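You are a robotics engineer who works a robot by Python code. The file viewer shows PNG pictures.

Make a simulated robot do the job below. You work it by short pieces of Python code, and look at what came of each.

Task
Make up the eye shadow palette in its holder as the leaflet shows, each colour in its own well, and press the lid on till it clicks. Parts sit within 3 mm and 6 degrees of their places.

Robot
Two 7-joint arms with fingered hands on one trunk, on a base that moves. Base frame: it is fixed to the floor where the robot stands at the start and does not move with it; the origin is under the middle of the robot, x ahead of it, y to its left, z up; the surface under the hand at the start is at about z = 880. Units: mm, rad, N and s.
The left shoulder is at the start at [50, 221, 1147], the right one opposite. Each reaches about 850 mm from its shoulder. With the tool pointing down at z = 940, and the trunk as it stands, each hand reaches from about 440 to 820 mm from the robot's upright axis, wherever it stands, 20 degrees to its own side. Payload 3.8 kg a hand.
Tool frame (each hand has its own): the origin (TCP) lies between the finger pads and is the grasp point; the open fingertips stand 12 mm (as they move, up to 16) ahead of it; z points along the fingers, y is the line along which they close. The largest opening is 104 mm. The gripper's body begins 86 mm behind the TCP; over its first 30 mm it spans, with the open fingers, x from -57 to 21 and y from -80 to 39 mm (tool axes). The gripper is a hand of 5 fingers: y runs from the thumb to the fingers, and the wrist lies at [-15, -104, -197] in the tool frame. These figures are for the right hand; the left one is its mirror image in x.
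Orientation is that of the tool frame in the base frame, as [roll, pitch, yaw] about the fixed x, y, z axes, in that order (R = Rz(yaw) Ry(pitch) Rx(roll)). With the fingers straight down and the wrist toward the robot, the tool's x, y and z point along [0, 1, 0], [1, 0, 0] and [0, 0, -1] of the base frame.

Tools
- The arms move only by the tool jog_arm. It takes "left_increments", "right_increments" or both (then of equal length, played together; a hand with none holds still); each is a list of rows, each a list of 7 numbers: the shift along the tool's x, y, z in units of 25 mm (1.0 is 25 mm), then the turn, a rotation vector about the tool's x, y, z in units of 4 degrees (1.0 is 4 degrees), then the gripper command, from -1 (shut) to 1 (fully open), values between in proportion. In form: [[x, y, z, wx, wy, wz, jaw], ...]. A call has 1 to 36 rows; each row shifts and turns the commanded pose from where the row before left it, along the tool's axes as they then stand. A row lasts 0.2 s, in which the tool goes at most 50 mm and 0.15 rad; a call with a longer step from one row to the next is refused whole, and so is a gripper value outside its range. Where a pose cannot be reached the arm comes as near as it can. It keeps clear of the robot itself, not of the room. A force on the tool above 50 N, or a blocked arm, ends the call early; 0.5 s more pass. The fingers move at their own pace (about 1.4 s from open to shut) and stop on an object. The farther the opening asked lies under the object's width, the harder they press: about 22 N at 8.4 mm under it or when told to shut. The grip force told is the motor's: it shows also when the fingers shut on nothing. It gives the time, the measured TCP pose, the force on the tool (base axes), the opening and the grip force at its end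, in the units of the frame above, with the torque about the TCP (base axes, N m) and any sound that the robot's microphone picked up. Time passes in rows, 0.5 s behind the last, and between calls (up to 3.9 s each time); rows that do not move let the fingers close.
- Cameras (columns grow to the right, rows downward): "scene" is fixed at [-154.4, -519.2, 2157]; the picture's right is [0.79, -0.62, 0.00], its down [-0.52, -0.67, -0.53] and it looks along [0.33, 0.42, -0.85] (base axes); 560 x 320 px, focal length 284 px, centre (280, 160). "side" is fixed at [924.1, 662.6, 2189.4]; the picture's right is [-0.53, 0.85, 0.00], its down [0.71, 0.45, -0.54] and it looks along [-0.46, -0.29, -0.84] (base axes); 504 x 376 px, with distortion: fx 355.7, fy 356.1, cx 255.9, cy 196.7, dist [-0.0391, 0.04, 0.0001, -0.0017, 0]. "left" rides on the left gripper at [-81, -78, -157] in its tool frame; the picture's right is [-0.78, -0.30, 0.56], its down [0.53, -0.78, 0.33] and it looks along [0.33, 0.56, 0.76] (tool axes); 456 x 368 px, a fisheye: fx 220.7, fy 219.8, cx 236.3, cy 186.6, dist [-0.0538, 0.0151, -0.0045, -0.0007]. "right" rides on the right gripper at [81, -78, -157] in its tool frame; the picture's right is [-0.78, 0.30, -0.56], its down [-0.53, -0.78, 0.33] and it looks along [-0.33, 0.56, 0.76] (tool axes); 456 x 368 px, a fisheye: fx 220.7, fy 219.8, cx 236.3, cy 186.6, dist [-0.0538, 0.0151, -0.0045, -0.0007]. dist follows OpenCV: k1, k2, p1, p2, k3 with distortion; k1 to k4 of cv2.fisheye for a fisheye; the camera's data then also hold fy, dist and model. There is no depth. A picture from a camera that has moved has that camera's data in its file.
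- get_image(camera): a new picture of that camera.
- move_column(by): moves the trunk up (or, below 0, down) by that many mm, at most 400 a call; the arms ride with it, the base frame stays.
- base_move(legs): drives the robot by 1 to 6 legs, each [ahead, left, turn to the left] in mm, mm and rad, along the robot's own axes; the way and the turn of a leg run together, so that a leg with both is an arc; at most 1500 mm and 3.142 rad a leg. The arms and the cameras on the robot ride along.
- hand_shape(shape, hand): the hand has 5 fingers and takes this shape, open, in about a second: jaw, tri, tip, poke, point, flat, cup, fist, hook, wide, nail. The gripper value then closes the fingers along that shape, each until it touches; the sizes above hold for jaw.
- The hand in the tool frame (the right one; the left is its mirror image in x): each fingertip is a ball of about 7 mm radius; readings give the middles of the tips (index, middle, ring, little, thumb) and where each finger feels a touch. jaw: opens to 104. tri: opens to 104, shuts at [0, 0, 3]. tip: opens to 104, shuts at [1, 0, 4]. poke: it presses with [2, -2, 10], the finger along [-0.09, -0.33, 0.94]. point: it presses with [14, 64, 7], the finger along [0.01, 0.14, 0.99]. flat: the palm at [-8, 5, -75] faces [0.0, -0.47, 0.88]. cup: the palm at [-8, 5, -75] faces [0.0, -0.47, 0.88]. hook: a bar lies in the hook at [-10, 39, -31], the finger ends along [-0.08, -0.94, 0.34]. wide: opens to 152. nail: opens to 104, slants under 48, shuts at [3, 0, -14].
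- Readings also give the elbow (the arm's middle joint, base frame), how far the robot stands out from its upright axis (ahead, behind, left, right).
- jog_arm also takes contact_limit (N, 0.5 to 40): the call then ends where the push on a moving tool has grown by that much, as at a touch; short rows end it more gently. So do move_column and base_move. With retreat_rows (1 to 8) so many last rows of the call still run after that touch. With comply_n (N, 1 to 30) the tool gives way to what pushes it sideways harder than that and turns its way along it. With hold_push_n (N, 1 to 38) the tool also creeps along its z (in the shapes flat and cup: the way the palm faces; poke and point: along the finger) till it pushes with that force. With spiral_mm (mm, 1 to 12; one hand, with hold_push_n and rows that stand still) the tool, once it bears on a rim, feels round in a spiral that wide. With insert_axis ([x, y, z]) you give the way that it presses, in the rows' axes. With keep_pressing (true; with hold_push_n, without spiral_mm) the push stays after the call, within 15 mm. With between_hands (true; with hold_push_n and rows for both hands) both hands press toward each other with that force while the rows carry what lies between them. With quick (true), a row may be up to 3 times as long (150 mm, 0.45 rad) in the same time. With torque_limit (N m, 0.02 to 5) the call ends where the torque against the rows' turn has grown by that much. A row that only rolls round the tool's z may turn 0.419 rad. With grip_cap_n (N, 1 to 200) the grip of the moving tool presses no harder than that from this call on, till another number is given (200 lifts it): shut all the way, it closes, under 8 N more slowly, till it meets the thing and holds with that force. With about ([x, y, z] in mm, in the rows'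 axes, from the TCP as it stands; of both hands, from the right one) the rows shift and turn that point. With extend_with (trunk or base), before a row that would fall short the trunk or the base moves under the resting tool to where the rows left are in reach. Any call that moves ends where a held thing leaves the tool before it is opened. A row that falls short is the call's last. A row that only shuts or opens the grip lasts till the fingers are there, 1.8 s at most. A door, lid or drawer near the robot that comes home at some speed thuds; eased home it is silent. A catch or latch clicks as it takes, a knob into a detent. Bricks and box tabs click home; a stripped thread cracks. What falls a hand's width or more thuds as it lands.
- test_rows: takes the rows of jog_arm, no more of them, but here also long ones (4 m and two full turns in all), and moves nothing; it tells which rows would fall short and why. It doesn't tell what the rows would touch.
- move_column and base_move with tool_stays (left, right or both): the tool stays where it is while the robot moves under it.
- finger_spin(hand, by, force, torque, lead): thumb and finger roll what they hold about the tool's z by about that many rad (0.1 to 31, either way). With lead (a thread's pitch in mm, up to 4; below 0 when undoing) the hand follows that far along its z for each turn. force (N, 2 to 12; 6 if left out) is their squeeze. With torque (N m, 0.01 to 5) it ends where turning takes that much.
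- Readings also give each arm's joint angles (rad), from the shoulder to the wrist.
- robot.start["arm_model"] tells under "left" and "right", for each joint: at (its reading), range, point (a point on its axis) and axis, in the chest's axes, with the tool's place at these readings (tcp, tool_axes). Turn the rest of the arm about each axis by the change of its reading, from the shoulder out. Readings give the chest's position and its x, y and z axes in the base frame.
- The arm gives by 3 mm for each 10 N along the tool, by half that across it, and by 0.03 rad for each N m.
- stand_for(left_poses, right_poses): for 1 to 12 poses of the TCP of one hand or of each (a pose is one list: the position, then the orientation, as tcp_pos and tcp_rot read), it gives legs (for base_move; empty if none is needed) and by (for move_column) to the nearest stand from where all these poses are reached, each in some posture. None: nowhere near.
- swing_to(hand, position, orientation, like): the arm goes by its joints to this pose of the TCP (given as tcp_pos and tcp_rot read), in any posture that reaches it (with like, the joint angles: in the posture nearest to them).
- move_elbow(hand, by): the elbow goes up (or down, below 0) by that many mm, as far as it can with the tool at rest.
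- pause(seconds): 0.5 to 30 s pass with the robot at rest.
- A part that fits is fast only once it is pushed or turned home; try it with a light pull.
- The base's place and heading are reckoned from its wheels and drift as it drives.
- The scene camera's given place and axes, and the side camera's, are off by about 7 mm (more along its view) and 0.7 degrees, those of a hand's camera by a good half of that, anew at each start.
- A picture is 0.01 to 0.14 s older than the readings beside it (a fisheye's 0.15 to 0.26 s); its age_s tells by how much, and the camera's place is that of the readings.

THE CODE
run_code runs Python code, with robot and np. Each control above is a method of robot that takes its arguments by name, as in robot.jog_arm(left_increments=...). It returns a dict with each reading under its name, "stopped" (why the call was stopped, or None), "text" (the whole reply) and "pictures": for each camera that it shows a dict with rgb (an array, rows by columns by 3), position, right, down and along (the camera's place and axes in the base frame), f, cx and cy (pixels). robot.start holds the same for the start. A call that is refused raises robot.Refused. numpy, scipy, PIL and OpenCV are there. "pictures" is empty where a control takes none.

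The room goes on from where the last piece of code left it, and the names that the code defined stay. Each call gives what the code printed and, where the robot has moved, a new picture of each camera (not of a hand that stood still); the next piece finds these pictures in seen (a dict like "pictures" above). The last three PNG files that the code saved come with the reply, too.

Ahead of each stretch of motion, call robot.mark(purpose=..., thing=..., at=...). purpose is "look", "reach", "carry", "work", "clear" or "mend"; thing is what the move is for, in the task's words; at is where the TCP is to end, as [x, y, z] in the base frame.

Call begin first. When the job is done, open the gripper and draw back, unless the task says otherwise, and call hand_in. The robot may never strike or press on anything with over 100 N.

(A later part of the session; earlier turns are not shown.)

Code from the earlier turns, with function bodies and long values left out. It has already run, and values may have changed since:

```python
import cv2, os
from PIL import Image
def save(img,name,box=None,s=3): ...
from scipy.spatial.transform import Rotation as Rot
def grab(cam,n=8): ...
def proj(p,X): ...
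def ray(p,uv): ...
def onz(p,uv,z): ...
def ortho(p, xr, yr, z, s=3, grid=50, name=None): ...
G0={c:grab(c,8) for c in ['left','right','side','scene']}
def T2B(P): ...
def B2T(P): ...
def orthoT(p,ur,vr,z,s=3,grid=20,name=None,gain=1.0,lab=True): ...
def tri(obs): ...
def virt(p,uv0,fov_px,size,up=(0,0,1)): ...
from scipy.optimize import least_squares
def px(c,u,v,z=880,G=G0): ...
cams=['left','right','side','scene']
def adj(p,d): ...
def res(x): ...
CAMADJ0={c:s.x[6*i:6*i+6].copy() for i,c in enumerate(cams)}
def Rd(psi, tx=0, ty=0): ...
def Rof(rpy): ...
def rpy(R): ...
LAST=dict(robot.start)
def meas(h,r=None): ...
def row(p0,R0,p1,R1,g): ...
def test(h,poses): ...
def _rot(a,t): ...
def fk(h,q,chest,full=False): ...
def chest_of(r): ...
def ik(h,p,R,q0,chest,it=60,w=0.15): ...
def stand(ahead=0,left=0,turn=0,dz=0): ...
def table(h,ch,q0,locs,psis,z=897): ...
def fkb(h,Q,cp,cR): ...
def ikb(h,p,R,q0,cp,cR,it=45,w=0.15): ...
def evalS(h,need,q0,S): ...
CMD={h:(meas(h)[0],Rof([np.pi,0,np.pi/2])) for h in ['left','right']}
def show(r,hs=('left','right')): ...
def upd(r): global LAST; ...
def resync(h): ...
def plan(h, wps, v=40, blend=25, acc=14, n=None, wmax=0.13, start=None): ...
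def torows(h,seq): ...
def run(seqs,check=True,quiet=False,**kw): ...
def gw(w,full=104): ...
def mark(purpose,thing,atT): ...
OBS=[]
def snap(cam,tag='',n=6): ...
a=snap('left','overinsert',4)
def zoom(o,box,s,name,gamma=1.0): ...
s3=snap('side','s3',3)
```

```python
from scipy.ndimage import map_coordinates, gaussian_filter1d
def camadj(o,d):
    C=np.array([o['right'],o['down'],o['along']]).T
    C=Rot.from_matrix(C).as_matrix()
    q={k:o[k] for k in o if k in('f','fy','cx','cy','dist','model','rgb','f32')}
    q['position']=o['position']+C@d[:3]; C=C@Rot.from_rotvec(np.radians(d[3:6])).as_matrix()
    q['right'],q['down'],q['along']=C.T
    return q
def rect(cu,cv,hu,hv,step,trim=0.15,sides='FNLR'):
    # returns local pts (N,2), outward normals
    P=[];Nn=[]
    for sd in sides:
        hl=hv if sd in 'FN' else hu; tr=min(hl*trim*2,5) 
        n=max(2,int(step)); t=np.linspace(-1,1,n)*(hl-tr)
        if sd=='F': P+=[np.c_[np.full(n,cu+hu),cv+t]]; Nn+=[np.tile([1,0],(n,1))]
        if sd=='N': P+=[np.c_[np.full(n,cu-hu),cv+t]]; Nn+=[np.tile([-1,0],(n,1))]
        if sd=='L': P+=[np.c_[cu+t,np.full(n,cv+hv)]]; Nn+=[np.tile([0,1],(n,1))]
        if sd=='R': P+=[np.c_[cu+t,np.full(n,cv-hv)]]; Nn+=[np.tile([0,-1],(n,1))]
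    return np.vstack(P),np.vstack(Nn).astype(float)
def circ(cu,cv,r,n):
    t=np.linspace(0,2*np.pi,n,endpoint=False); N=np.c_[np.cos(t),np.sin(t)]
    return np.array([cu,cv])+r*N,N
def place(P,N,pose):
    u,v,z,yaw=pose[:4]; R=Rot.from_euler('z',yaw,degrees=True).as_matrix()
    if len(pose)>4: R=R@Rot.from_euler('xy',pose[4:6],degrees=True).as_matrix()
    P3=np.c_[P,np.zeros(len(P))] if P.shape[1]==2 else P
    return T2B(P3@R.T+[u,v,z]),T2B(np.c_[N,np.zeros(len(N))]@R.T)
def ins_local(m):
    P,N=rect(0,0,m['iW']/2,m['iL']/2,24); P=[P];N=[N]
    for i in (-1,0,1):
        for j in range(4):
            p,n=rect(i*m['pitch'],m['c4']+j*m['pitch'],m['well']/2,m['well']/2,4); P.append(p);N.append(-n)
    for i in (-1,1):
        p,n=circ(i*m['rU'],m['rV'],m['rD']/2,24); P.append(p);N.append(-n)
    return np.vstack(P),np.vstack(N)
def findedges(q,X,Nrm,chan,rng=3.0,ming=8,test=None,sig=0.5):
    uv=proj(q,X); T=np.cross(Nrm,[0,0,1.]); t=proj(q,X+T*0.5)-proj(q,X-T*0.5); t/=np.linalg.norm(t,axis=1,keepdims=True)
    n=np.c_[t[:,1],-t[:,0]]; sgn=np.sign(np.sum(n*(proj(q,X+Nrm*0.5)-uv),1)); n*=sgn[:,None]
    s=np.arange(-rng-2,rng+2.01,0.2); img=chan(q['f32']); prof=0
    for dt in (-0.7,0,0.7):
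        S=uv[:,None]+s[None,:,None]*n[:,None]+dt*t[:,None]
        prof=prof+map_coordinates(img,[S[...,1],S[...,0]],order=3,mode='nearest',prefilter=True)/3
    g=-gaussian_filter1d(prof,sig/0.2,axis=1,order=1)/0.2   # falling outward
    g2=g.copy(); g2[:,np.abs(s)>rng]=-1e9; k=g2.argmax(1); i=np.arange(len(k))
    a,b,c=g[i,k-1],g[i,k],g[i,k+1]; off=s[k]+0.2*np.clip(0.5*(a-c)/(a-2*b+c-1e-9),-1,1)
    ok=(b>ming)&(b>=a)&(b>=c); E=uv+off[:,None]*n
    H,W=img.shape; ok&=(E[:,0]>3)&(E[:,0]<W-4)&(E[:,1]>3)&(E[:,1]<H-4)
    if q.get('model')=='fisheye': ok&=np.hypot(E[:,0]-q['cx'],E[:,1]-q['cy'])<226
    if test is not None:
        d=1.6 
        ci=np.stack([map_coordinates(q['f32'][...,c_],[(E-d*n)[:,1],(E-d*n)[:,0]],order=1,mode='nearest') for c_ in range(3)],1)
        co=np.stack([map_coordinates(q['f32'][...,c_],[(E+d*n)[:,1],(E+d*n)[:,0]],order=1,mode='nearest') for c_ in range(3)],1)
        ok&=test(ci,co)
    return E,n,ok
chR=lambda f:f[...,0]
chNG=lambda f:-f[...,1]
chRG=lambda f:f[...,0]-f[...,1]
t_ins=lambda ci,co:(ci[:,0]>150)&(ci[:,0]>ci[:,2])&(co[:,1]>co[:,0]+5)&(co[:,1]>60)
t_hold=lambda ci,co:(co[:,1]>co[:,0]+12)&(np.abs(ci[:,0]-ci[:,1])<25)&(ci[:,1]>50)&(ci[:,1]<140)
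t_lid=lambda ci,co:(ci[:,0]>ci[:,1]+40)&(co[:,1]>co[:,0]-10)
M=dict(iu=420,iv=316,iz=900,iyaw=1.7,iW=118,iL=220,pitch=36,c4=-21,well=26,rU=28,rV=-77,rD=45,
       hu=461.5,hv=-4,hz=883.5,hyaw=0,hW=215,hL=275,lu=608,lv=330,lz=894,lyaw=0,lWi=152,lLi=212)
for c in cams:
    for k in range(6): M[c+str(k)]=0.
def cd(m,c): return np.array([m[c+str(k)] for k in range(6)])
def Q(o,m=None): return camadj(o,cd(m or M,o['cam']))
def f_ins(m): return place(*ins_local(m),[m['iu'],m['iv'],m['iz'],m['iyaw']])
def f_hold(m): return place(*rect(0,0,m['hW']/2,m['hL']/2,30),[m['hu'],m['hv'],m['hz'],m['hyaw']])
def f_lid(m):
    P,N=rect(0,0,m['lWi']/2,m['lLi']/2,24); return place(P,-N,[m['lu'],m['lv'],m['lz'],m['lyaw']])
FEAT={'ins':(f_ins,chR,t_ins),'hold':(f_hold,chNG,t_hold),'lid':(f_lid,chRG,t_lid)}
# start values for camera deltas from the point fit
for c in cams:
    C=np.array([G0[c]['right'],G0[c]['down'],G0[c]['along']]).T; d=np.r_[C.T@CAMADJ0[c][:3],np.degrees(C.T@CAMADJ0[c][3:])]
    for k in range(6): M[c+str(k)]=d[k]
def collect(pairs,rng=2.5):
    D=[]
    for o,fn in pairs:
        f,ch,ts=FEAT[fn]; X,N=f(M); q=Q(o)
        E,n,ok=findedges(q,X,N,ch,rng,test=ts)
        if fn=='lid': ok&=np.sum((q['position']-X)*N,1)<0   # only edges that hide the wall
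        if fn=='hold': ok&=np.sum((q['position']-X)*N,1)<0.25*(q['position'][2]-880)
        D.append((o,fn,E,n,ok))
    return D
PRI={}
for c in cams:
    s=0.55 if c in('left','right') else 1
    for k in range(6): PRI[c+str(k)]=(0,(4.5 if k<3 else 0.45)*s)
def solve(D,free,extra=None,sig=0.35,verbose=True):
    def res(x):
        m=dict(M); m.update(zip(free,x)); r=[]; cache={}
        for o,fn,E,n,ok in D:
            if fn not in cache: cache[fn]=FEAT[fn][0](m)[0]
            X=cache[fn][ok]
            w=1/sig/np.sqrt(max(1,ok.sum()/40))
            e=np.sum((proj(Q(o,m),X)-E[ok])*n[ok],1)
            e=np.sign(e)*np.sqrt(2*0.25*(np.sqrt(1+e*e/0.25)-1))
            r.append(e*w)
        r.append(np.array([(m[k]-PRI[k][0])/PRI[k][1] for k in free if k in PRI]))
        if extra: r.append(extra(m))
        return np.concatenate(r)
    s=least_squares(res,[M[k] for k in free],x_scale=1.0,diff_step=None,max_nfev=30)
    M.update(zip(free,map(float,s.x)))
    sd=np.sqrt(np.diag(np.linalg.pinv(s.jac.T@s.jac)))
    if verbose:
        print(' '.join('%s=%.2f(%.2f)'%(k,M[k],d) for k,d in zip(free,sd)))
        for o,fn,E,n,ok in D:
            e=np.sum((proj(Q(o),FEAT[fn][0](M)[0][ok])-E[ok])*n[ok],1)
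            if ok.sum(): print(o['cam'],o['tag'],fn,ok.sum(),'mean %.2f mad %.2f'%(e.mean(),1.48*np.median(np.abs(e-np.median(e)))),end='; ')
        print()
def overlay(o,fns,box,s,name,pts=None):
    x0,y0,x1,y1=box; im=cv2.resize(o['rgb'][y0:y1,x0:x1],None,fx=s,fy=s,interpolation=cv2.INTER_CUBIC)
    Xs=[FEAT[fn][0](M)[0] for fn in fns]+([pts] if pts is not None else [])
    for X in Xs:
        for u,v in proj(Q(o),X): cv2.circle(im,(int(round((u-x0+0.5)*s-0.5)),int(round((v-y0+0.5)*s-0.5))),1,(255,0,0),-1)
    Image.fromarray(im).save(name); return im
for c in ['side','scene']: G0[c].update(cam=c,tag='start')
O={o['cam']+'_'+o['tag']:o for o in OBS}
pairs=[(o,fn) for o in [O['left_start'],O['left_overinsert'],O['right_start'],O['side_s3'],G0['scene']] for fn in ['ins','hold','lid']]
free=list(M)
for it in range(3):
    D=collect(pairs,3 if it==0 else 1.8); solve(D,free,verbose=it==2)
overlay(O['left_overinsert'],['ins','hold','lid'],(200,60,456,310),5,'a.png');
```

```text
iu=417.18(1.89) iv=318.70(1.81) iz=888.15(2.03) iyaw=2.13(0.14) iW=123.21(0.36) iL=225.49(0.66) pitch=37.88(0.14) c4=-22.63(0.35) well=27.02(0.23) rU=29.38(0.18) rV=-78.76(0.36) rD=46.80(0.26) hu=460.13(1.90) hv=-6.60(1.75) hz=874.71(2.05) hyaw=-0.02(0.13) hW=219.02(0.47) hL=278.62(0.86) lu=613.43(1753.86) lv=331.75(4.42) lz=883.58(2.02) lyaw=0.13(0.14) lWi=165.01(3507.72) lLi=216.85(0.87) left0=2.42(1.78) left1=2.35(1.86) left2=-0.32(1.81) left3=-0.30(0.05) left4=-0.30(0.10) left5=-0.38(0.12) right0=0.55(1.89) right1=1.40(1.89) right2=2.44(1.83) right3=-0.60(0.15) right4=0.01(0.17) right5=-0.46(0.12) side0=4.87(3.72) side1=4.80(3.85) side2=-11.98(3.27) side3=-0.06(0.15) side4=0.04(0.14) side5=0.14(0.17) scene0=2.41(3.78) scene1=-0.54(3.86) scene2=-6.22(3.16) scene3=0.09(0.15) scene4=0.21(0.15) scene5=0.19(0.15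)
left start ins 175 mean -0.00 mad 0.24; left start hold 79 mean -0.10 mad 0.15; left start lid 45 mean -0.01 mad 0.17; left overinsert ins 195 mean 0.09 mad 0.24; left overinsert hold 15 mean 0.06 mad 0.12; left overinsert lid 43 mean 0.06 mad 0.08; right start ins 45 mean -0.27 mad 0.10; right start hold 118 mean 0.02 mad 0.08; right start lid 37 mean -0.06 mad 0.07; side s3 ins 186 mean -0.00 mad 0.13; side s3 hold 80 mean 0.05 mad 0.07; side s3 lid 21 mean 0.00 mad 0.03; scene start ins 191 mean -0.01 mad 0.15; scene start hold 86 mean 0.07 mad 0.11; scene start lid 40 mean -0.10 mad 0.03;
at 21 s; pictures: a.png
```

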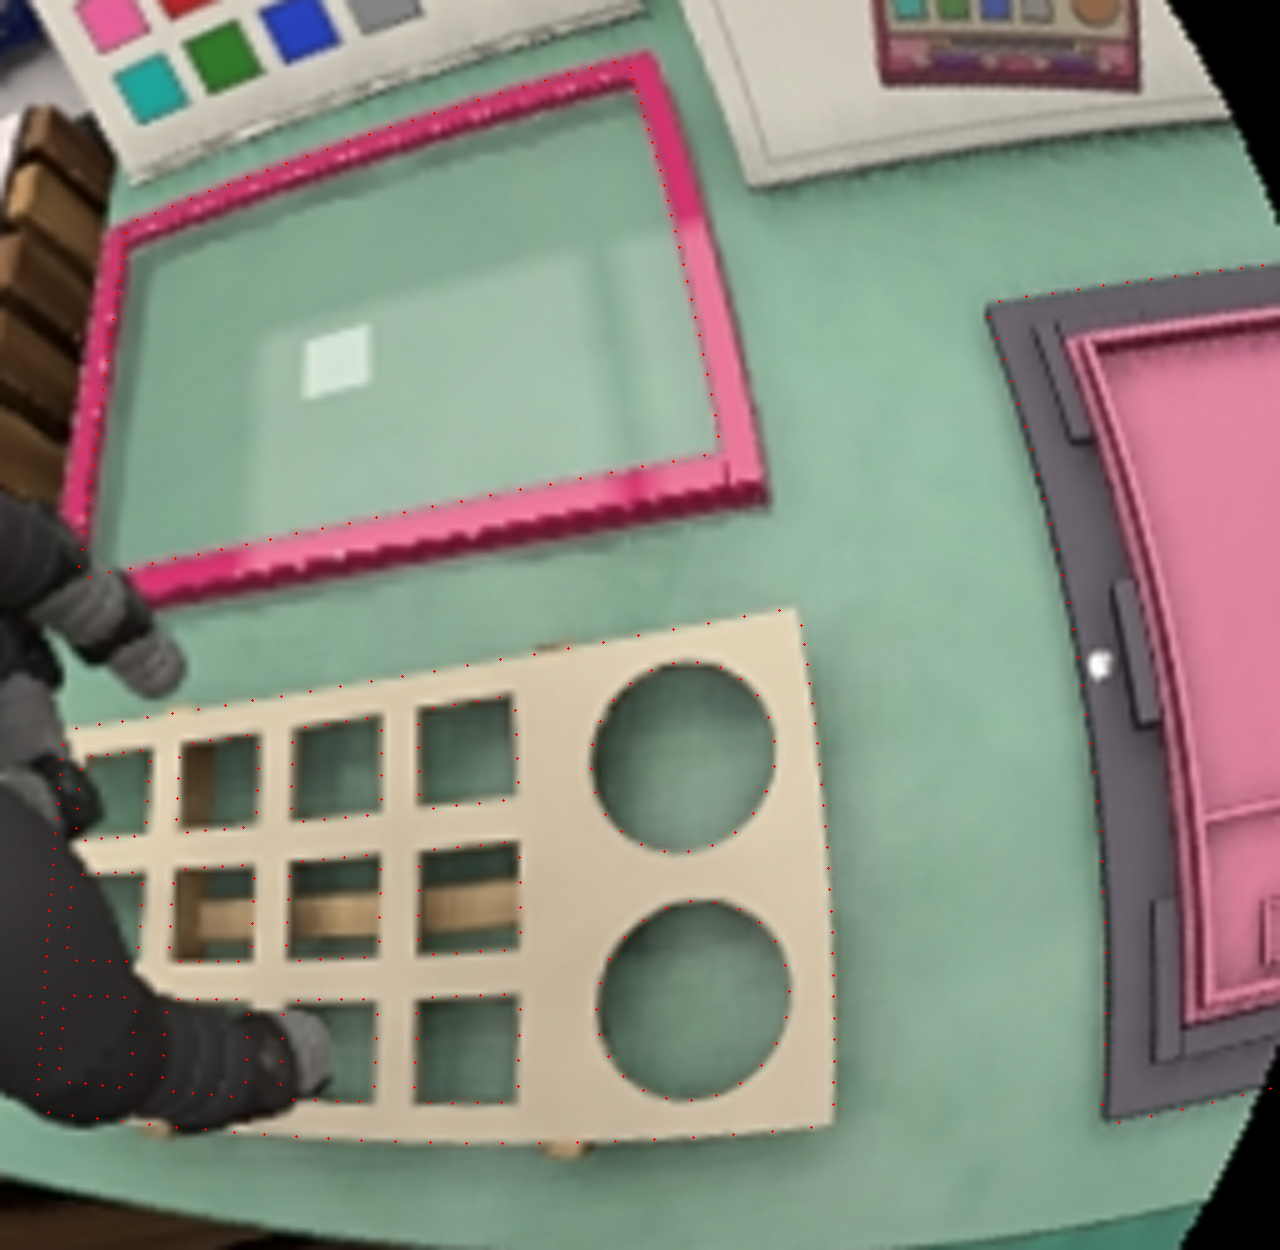

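```python
mark('reach','well insert',[418.4,315.4,925])
r=run({'left':plan('left',[([418.4,315.4,925],Rd(26),gw(73.5))])})
a=snap('left','nearinsert',3); O['left_nearinsert']=a
pairs+=[(a,fn) for fn in ['ins','hold','lid']]
M['lu']=608;M['lWi']=154; PRI['lWi']=(154,0.5)
for it in range(3):
    D=collect(pairs,3 if it==0 else 1.8); solve(D,free,verbose=it==2)
def tipsW(o):
    p,R=o['tcp']; return p+o['tips']@R.T
def ballpts(o,idx=(0,4),r=7):
    q=Q(o); out=[]
    for c in tipsW(o)[list(idx)]:
        d=c-q['position']; d/=np.linalg.norm(d); e1=np.cross(d,[0,0,1.]); e1/=np.linalg.norm(e1); e2=np.cross(d,e1)
        t=np.linspace(0,2*np.pi,24,endpoint=False); out.append(c+r*(np.outer(np.cos(t),e1)+np.outer(np.sin(t),e2)))
    return np.vstack(out)
overlay(a,['ins'],(190,120,400,310),6,'a.png',ballpts(a));
```

```text
t 22.2 stopped None
left T [418.2 314.7 923.2] psi 26.0 ztilt [-0.1  0.1] err [-0.2 -0.7 -1.8] [ 0.14  0.11 -0.03] F [ 1.1 -0.6  0.7] M [ 0.02 -0.   -0.02] w 76.5 gf 0.1
   tips [[-0.3, 42.7, 4.3], [9.2, -3.8, -46.9], [24.9, -7.0, -54.9], [35.4, -7.9, -62.2], [0.4, -45.8, 2.6]] q [1.276, 0.73, -1.723, 1.768, -2.552, 1.075, -1.735]
    left joints allow a turn about the tool's z of: [0.698, -2.443]
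iu=415.04(1.86) iv=313.84(1.76) iz=889.15(1.91) iyaw=2.36(0.11) iW=122.89(0.31) iL=223.91(0.58) pitch=37.80(0.12) c4=-22.07(0.29) well=26.85(0.22) rU=29.31(0.13) rV=-78.14(0.29) rD=46.98(0.20) hu=459.12(1.84) hv=-10.12(1.71) hz=877.50(1.94) hyaw=0.26(0.11) hW=218.38(0.40) hL=277.18(0.80) lu=605.11(1.91) lv=328.17(1.84) lz=885.36(1.89) lyaw=0.49(0.12) lWi=154.00(0.50) lLi=216.82(0.79) left0=2.94(1.76) left1=5.29(1.83) left2=-2.60(1.75) left3=-0.17(0.04) left4=-0.06(0.07) left5=-0.82(0.10) right0=1.51(1.88) right1=1.89(1.86) right2=1.09(1.82) right3=-0.54(0.13) right4=0.10(0.17) right5=-0.77(0.11) side0=3.90(3.71) side1=3.49(3.82) side2=-7.95(3.16) side3=0.11(0.15) side4=0.00(0.14) side5=-0.09(0.15) scene0=2.73(3.75) scene1=-0.74(3.84) scene2=-5.40(3.12) scene3=-0.07(0.15) scene4=0.19(0.15) scene5=-0.08(0.14)
left start ins 173 mean 0.01 mad 0.24; left start hold 79 mean -0.09 mad 0.14; left start lid 47 mean 0.02 mad 0.27; left overinsert ins 192 mean 0.14 mad 0.76; left overinsert hold 14 mean 0.09 mad 0.13; left overinsert lid 45 mean -0.27 mad 0.65; right start ins 45 mean -0.27 mad 0.22; right start hold 118 mean 0.07 mad 0.11; right start lid 38 mean -0.05 mad 0.07; side s3 ins 185 mean -0.03 mad 0.16; side s3 hold 80 mean 0.04 mad 0.07; side s3 lid 23 mean 0.00 mad 0.02; scene start ins 190 mean -0.02 mad 0.16; scene start hold 86 mean 0.08 mad 0.11; scene start lid 40 mean -0.11 mad 0.02; left nearinsert ins 125 mean 0.05 mad 0.38; left nearinsert hold 7 mean -0.22 mad 0.21; left nearinsert lid 44 mean 0.14 mad 0.48;
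at 22 s; pictures: scene, left, side, a.png
```

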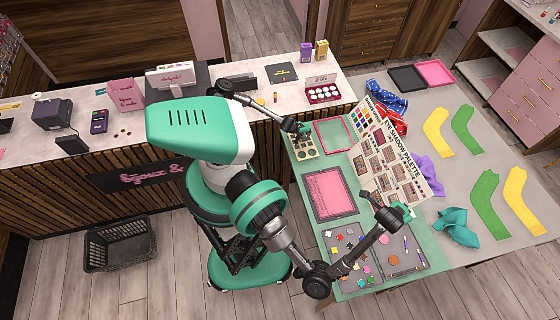

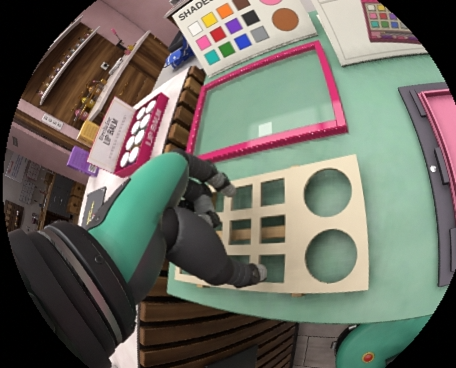

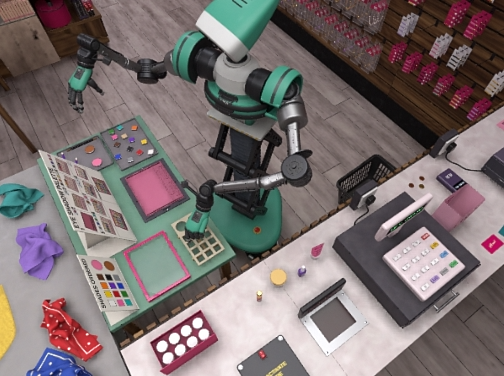

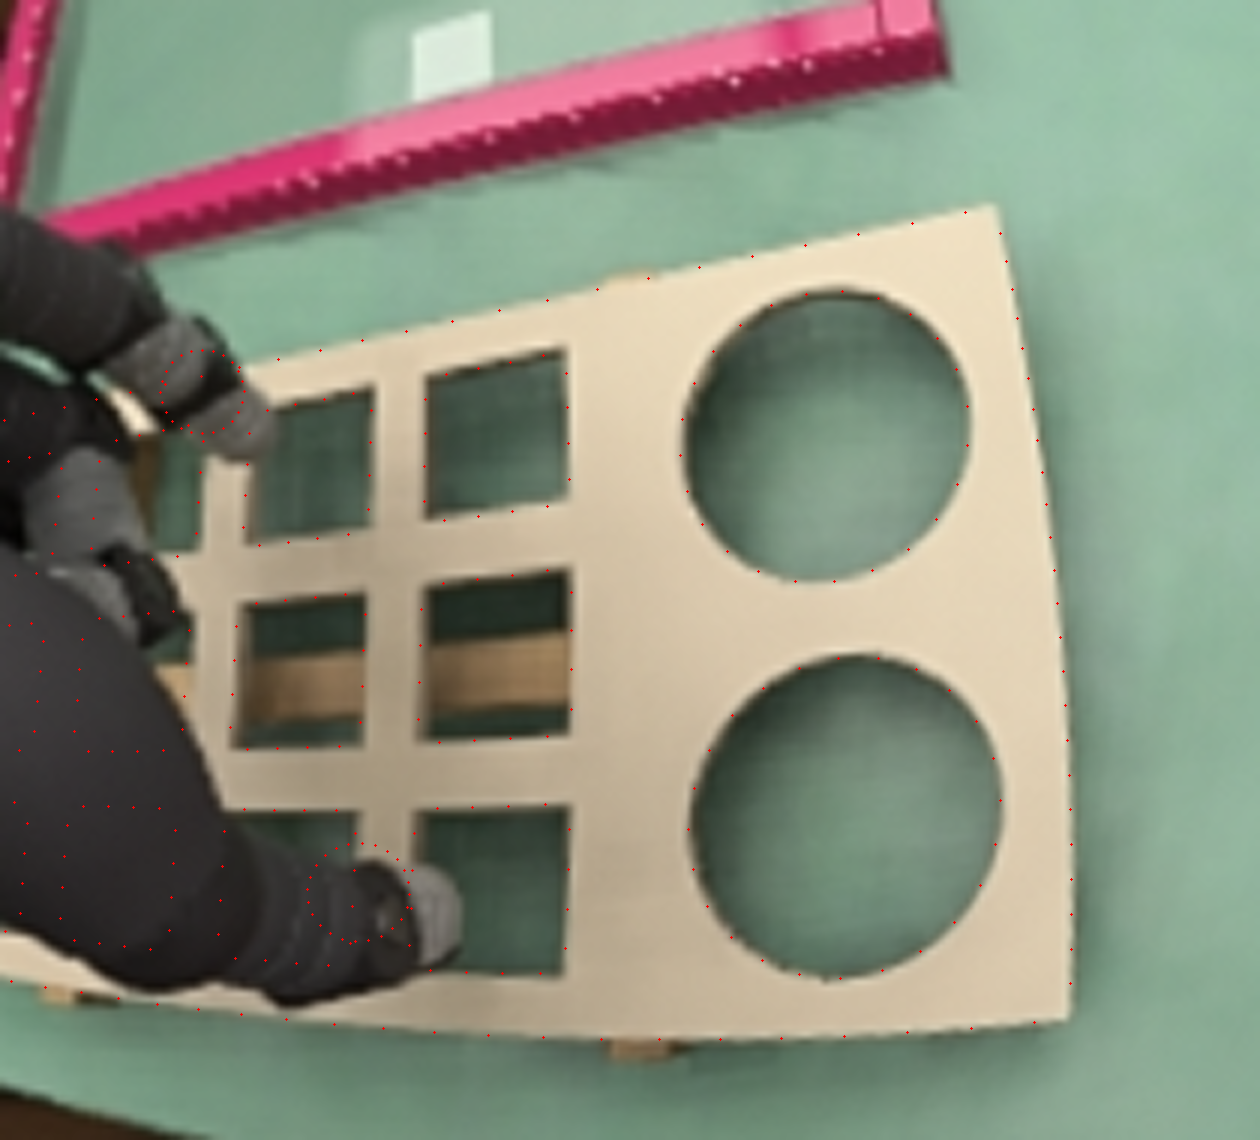

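```python
r=robot.get_image(camera='left'); print(r['text'], r['taken'])
b=snap('left','nearinsert2',3); O['left_nearinsert2']=b
print(b['position']-a['position'], b['along']-a['along'], a['age_s'], b['age_s'], seen['left']['position']-a['position'])
g=lambda o:cv2.cvtColor(o['rgb'],cv2.COLOR_RGB2GRAY).astype(np.float32)
print(cv2.phaseCorrelate(g(a)[140:310,265:400],g(b)[140:310,265:400]), cv2.phaseCorrelate(g(seen['left'])[140:310,265:400],g(b)[140:310,265:400]))
d=np.clip(128+3*(a['f32']-b['f32']),0,255).astype(np.uint8); save(d,'a.png',None,2)
zoom(b,(195,165,290,295),10,'b.png',0.6)
```

```text
taken 
[0. 0. 0.] [0. 0. 0.] 0.236 0.236 [0. 0. 0.]
((0.5024549410852899, 0.01284857351028279), 1.0007838333192676) ((0.5183296682743617, -0.0021503837767369305), 1.004967238971726)
at 22 s; pictures: a.png, b.png
```

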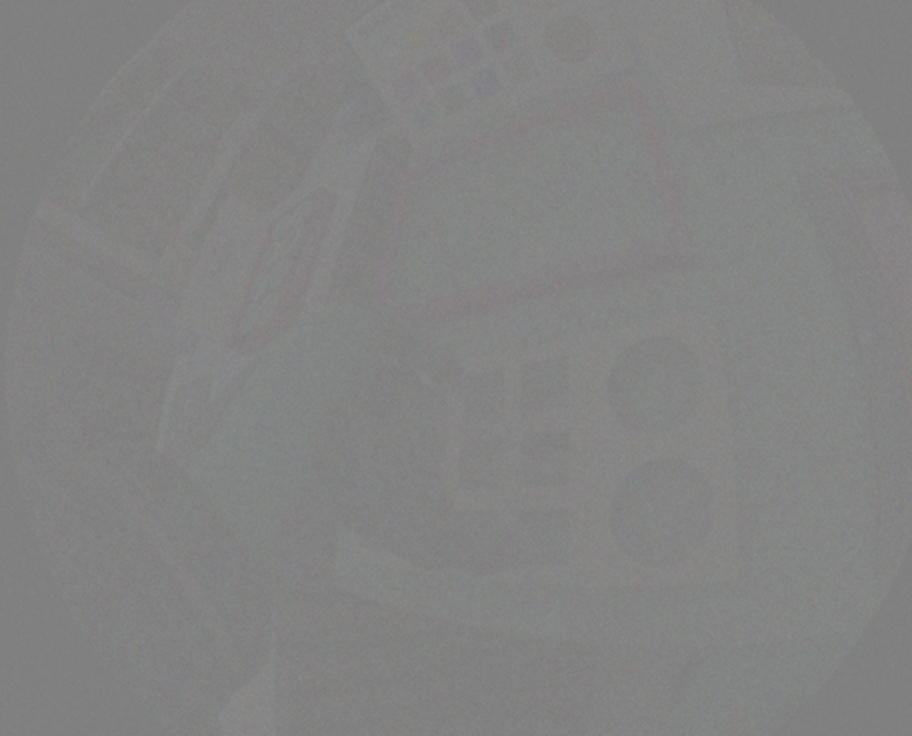

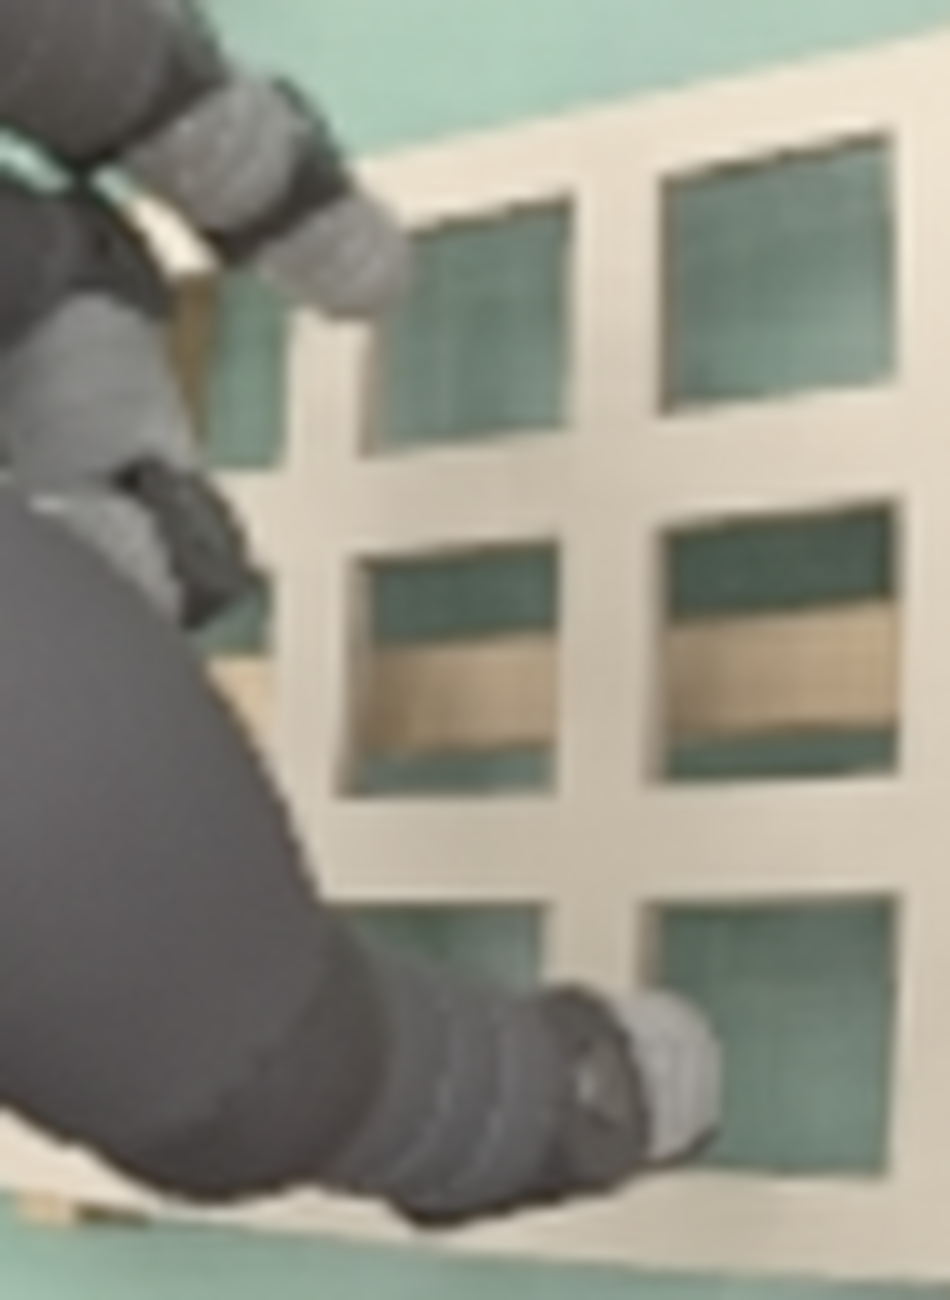

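```python
print('given cam',proj(b,tipsW(b)[[0,4]]),'BA',proj(Q(b),tipsW(b)[[0,4]]))
for o in OBS:
    if o['cam']=='left':
        p,R=o['tcp']; print(o['tag'],R.T@(o['position']-p),B2T(o['position']),B2T(p))
def addview(o,sp=0.6,sr=0.06):
    for k in range(6):
        M['v%d_%d'%(o['id'],k)]=0.; PRI['v%d_%d'%(o['id'],k)]=(0,sp if k<3 else sr)
def vkeys(o): return ['v%d_%d'%(o['id'],k) for k in range(6)]
def Q(o,m=None):
    m=m or M; d=cd(m,o['cam'])
    if 'id' in o and 'v%d_0'%o['id'] in m: d=d+np.array([m[k] for k in vkeys(o)])
    return camadj(o,d)
LV=[O['left_start'],O['left_start2'],O['left_overinsert'],O['left_nearinsert']]
for o in LV: addview(o)
pairs+=[(O['left_start2'],fn) for fn in ['ins','hold','lid']]
free=list(M)
for it in range(2):
    D=collect(pairs,2.2); solve(D,free,verbose=it==1)
print('BA',proj(Q(a),tipsW(a)[[0,4]]))
```

```text
given cam [[225.79 191.  ]
 [253.92 275.52]] BA [[223.25 184.84]
 [249.3  268.26]]
start [ -83.92  -77.54 -157.66] [ 437.57   83.54 1311.4 ] [ 474.7   191.55 1153.7 ]
start2 [ -84.12  -77.94 -158.76] [ 437.56   83.32 1311.3 ] [ 474.98  191.67 1152.5 ]
overinsert [ -82.96  -78.35 -156.94] [ 385.65  204.91 1147.4 ] [419.6  313.91 990.5 ]
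nearinsert [ -83.14  -78.57 -157.7 ] [ 384.32  205.2  1080.7 ] [418.25 314.74 923.2 ]
nearinsert2 [ -83.14  -78.57 -157.7 ] [ 384.32  205.2  1080.7 ] [418.25 314.74 923.2 ]
iu=418.42(1.96) iv=318.14(1.87) iz=891.58(2.14) iyaw=1.92(0.15) iW=122.48(0.35) iL=224.18(0.67) pitch=37.75(0.13) c4=-22.63(0.26) well=26.82(0.19) rU=29.16(0.13) rV=-78.56(0.30) rD=46.77(0.19) hu=460.18(1.89) hv=-5.79(1.76) hz=877.91(2.19) hyaw=-0.17(0.14) hW=217.98(0.52) hL=277.81(0.87) lu=608.39(2.01) lv=330.50(1.91) lz=887.57(2.17) lyaw=-0.07(0.15) lWi=154.00(0.50) lLi=216.26(0.82) left0=1.41(1.78) left1=2.26(1.85) left2=-0.74(1.81) left3=-0.10(0.11) left4=-0.33(0.10) left5=-0.29(0.13) right0=0.31(1.90) right1=0.81(1.91) right2=1.86(1.83) right3=-0.59(0.14) right4=-0.02(0.17) right5=-0.28(0.14) side0=2.34(3.76) side1=3.76(3.84) side2=-8.35(3.41) side3=-0.10(0.15) side4=0.06(0.14) side5=0.32(0.18) scene0=2.65(3.75) scene1=-1.38(3.86) scene2=-3.02(3.28) scene3=0.14(0.15) scene4=0.25(0.15) scene5=0.34(0.16) v0_0=0.57(0.44) v0_1=0.42(0.46) v0_2=0.42(0.46) v0_3=-0.03(0.05) v0_4=0.01(0.05) v0_5=-0.02(0.04) v2_0=0.62(0.44) v2_1=0.46(0.46) v2_2=0.44(0.46) v2_3=-0.04(0.05) v2_4=0.01(0.05) v2_5=-0.02(0.04) v6_0=0.12(0.39) v6_1=-0.77(0.41) v6_2=-1.00(0.40) v6_3=0.07(0.05) v6_4=0.03(0.05) v6_5=0.04(0.04) v8_0=-1.23(0.41) v8_1=0.02(0.44) v8_2=0.10(0.44) v8_3=-0.00(0.05) v8_4=-0.07(0.05) v8_5=-0.02(0.04)
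left start ins 175 mean -0.01 mad 0.20; left start hold 79 mean -0.03 mad 0.14; left start lid 47 mean -0.02 mad 0.17; left overinsert ins 197 mean 0.06 mad 0.22; left overinsert hold 15 mean 0.04 mad 0.10; left overinsert lid 45 mean 0.01 mad 0.07; right start ins 45 mean -0.29 mad 0.13; right start hold 118 mean 0.02 mad 0.09; right start lid 37 mean -0.05 mad 0.05; side s3 ins 186 mean -0.01 mad 0.13; side s3 hold 80 mean 0.04 mad 0.08; side s3 lid 23 mean 0.00 mad 0.04; scene start ins 188 mean -0.02 mad 0.14; scene start hold 86 mean 0.07 mad 0.10; scene start lid 41 mean -0.10 mad 0.04; left nearinsert ins 128 mean 0.05 mad 0.17; left nearinsert hold 7 mean -0.03 mad 0.14; left nearinsert lid 44 mean 0.03 mad 0.05; left start2 ins 175 mean -0.03 mad 0.20; left start2 hold 80 mean -0.04 mad 0.14; left start2 lid 47 mean -0.00 mad 0.15; 
BA [[227.17 188.26]
 [254.69 272.51]]
at 22 s; pictures: none, as the robot has not moved
```

```python
def tipcrop(o,i,half=16,s=12,gamma=0.7,ov=True):
    q=Q(o); c=proj(q,tipsW(o)[i]); x0,y0=int(c[0])-half,int(c[1])-half
    im=np.clip((o['f32'][y0:y0+2*half,x0:x0+2*half]/255)**gamma*255,0,255).astype(np.uint8)
    im=cv2.resize(im,None,fx=s,fy=s,interpolation=cv2.INTER_CUBIC)
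    if ov:
        for u,v in np.vstack([proj(q,ballpts(o,(i,))),c]): cv2.circle(im,(int((u-x0+0.5)*s),int((v-y0+0.5)*s)),2,(255,0,0),-1)
    cv2.putText(im,'%d,%d'%(x0,y0),(3,14),0,0.5,(255,255,0),1)
    return im
Image.fromarray(np.vstack([np.hstack([tipcrop(o,i) for o in LV]) for i in (0,4)])).save('a.png')
```

```text
at 22 s; pictures: a.png
```

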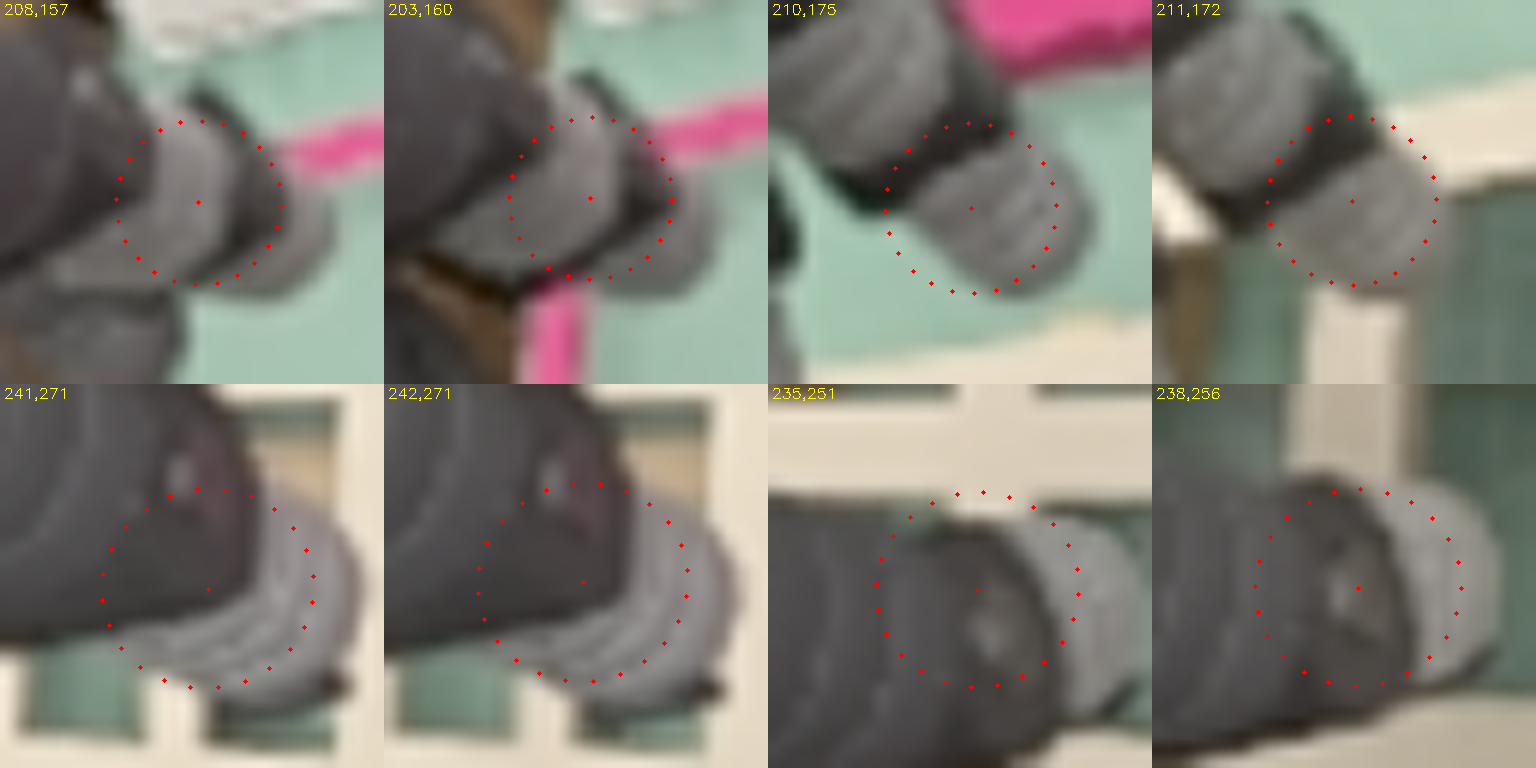

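```python
TIPOBS=[]
offs={0:[(4.2,0.8),(3.8,1.2),(3.3,0.5),(1.5,1.0)],4:[(4.0,1.3),(4.1,2.0),(5.3,2.2),(3.4,-0.4)]}
for i in offs:
    for o,d in zip(LV,offs[i]): TIPOBS.append((o,i,proj(Q(o),tipsW(o)[i])+d))
def tipres(m): return np.concatenate([(proj(camadj(o,cd(m,o['cam'])),tipsW(o)[i])-uv)/1.3 for o,i,uv in TIPOBS])
D=collect(pairs,2.0); solve(D,free,extra=tipres)
print(tipres(M).reshape(-1,2).T)
def inspt(ul,vl,m=None):
    m=m or M; c,s=np.cos(np.radians(m['iyaw'])),np.sin(np.radians(m['iyaw']))
    return np.array([m['iu']+c*ul-s*vl,m['iv']+s*ul+c*vl])
print('rib',inspt(0,M['c4']+M['pitch']/2),'index well',inspt(M['pitch'],M['c4']+M['pitch']),'thumb well',inspt(-M['pitch'],M['c4']))
print('tips now',B2T(tipsW(a)[[0,4]]))
```

```text
iu=419.20(0.64) iv=320.90(0.99) iz=893.31(1.43) iyaw=1.90(0.14) iW=122.43(0.34) iL=224.16(0.66) pitch=37.75(0.13) c4=-22.64(0.26) well=26.81(0.19) rU=29.14(0.12) rV=-78.56(0.30) rD=46.75(0.19) hu=460.89(0.88) hv=-3.09(0.87) hz=879.44(1.51) hyaw=-0.18(0.13) hW=217.96(0.50) hL=278.01(0.84) lu=609.14(0.76) lv=333.16(1.08) lz=889.28(1.46) lyaw=-0.09(0.14) lWi=154.00(0.50) lLi=216.12(0.82) left0=-1.67(0.50) left1=1.35(0.63) left2=-0.19(1.25) left3=-0.10(0.11) left4=-0.35(0.10) left5=-0.26(0.12) right0=0.18(1.64) right1=-1.19(1.57) right2=1.46(1.53) right3=-0.52(0.14) right4=-0.07(0.15) right5=-0.21(0.13) side0=3.46(3.64) side1=4.84(3.78) side2=-10.57(3.20) side3=-0.11(0.15) side4=0.05(0.14) side5=0.34(0.16) scene0=2.77(3.72) scene1=-2.19(3.83) scene2=-2.63(3.26) scene3=0.24(0.14) scene4=0.25(0.14) scene5=0.33(0.15) v0_0=0.64(0.44) v0_1=0.47(0.45) v0_2=0.42(0.45) v0_3=-0.03(0.05) v0_4=0.02(0.05) v0_5=-0.02(0.04) v2_0=0.69(0.44) v2_1=0.51(0.45) v2_2=0.45(0.45) v2_3=-0.04(0.05) v2_4=0.02(0.05) v2_5=-0.02(0.04) v6_0=0.16(0.39) v6_1=-0.80(0.41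) v6_2=-1.03(0.40) v6_3=0.07(0.05) v6_4=0.03(0.05) v6_5=0.04(0.04) v8_0=-1.23(0.41) v8_1=-0.00(0.44) v8_2=0.07(0.44) v8_3=-0.00(0.05) v8_4=-0.07(0.05) v8_5=-0.02(0.04)
left start ins 175 mean -0.01 mad 0.20; left start hold 79 mean -0.03 mad 0.13; left start lid 47 mean -0.02 mad 0.17; left overinsert ins 197 mean 0.06 mad 0.22; left overinsert hold 15 mean 0.04 mad 0.11; left overinsert lid 45 mean 0.02 mad 0.07; right start ins 45 mean -0.30 mad 0.10; right start hold 118 mean 0.02 mad 0.08; right start lid 37 mean -0.06 mad 0.05; side s3 ins 186 mean -0.01 mad 0.13; side s3 hold 80 mean 0.05 mad 0.08; side s3 lid 23 mean 0.00 mad 0.04; scene start ins 189 mean -0.02 mad 0.13; scene start hold 86 mean 0.07 mad 0.10; scene start lid 41 mean -0.11 mad 0.04; left nearinsert ins 128 mean 0.05 mad 0.18; left nearinsert hold 7 mean -0.04 mad 0.15; left nearinsert lid 44 mean 0.04 mad 0.05; left start2 ins 175 mean -0.03 mad 0.20; left start2 hold 80 mean -0.05 mad 0.14; left start2 lid 47 mean -0.00 mad 0.15; 
[[-0.39 -0.09  0.06  0.1   0.54  0.48 -0.89 -0.97]
 [ 0.47  0.2  -0.45 -0.04  0.09 -0.42 -1.33  1.18]]
rib [419.33 317.14] index well [456.43 337.25] thumb well [382.22 297.02]
tips now [[456.76 333.18 918.87]
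 [376.9  295.04 920.63]]
at 22 s; pictures: none, as the robot has not moved
```

```python
mark('reach','well insert',[420.3,317.8,894.5])
r=run({'left':plan('left',[([420.3,317.8,910],None,gw(70)),([420.3,317.8,894.5],None,None)],v=8,acc=5,blend=5)},contact_limit=4)
if not r['stopped']:
    r=run({'left':[(CMD['left'][0],CMD['left'][1],-1)]},grip_cap_n=10,check=False)
a=snap('left','gripinsert',3)
overlay(a,['ins'],(190,120,400,330),6,'a.png',ballpts(a));
```

```text
t 23.9 stopped None
left T [419.5 315.8 893.6] psi 26.0 ztilt [-0.1  0.1] err [-0.8 -2.  -0.9] [ 0.14  0.11 -0.03] F [ 0.8 -0.8  0.4] M [-0.03 -0.01  0.  ] w 73.4 gf 0.0
   tips [[-0.1, 41.7, 4.2], [9.2, -3.8, -46.9], [24.9, -7.0, -54.9], [37.4, -8.0, -61.2], [-0.2, -43.4, 3.2]] q [1.229, 0.698, -1.74, 1.696, -2.604, 1.023, -1.712]
    left joints allow a turn about the tool's z of: [0.698, -2.094]
t 25.6 stopped None
left T [420.1 316.5 894.4] psi 26.0 ztilt [-0.1  0.1] err [-0.2 -1.3 -0.1] [ 0.14  0.11 -0.03] F [ 0.4  0.2 -0.3] M [-0.    0.03  0.02] w 44.5 gf 9.8
   tips [[0.3, 26.1, 4.5], [9.0, -4.0, -49.4], [24.7, -6.9, -56.7], [36.3, -7.7, -64.0], [-0.9, -32.1, 2.9]] q [1.227, 0.7, -1.74, 1.698, -2.606, 1.023, -1.71]
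    left_mean force: [0.11, 0.08, 0.04] | left_touch: [[0.8, 25.5, -3.9], -, -, -, [-0.5, -28.9, -1.6]] | right_mean force: [0.06, 0.09, -0.1] | left joints allow a turn about the tool's z of: [0.698, -2.094]
at 26 s; pictures: scene, left, side, a.png
```

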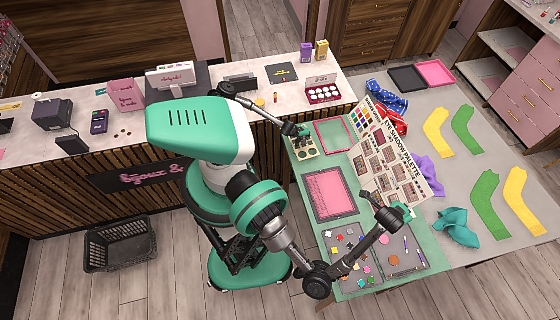

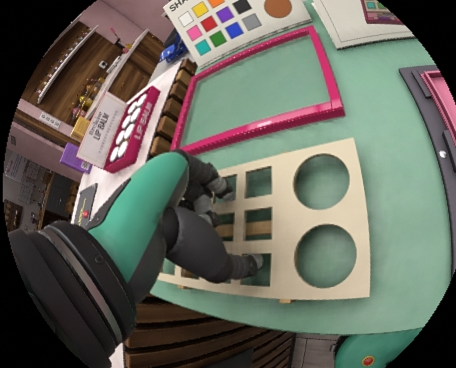

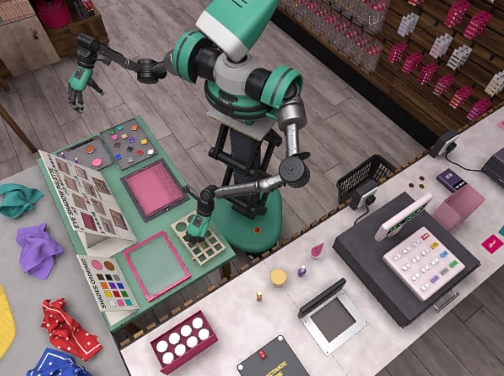

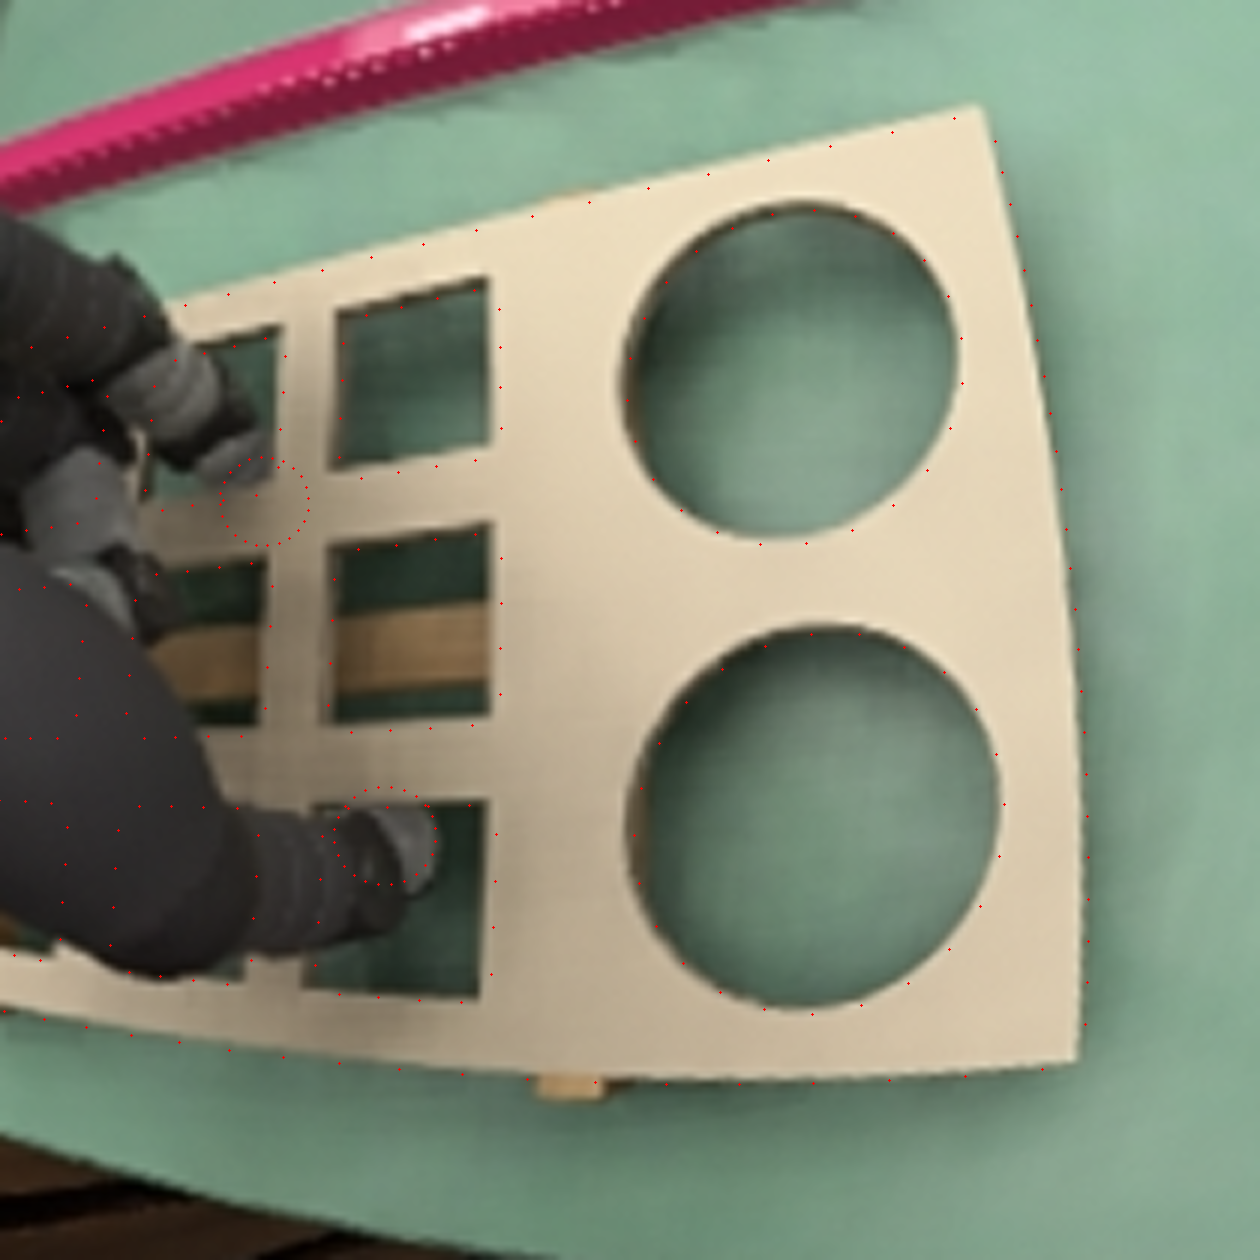

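```python
mark('carry','well insert',[462,180,940])
r=run({'left':plan('left',[([420.3,317.8,935],None,None),([462,180,940],Rd(24.1),None)],v=28,acc=7,blend=22)})
a=snap('left','carryinsert',3); O['left_carryinsert']=a
zoom(a,(190,70,456,330),5,'a.png',0.9)
orthoT(a,(345,580),(-150,140),890,5,name='b.png');
```

```text
t 28.1 stopped None
left T [462.5 179.7 938.8] psi 24.0 ztilt [-0.2 -0. ] err [ 0.5 -0.3 -1.2] [-0.01  0.16 -0.07] F [-0.2 -0.1 -0.7] M [-0.01  0.02  0.01] w 40.1 gf 9.9
   tips [[-1.1, 24.1, 3.0], [8.9, -3.4, -58.8], [24.9, -3.9, -64.3], [37.1, -6.3, -69.8], [-2.6, -28.0, 3.3]] q [1.278, 0.349, -1.691, 1.62, -2.539, 1.258, -1.646]
    left_touch: [[0.9, 27.8, -10.3], -, -, -, [-2.3, -26.9, -3.5]] | left joints allow a turn about the tool's z of: [0.873, -1.745]
at 28 s; pictures: scene, left, side, a.png, b.png
```

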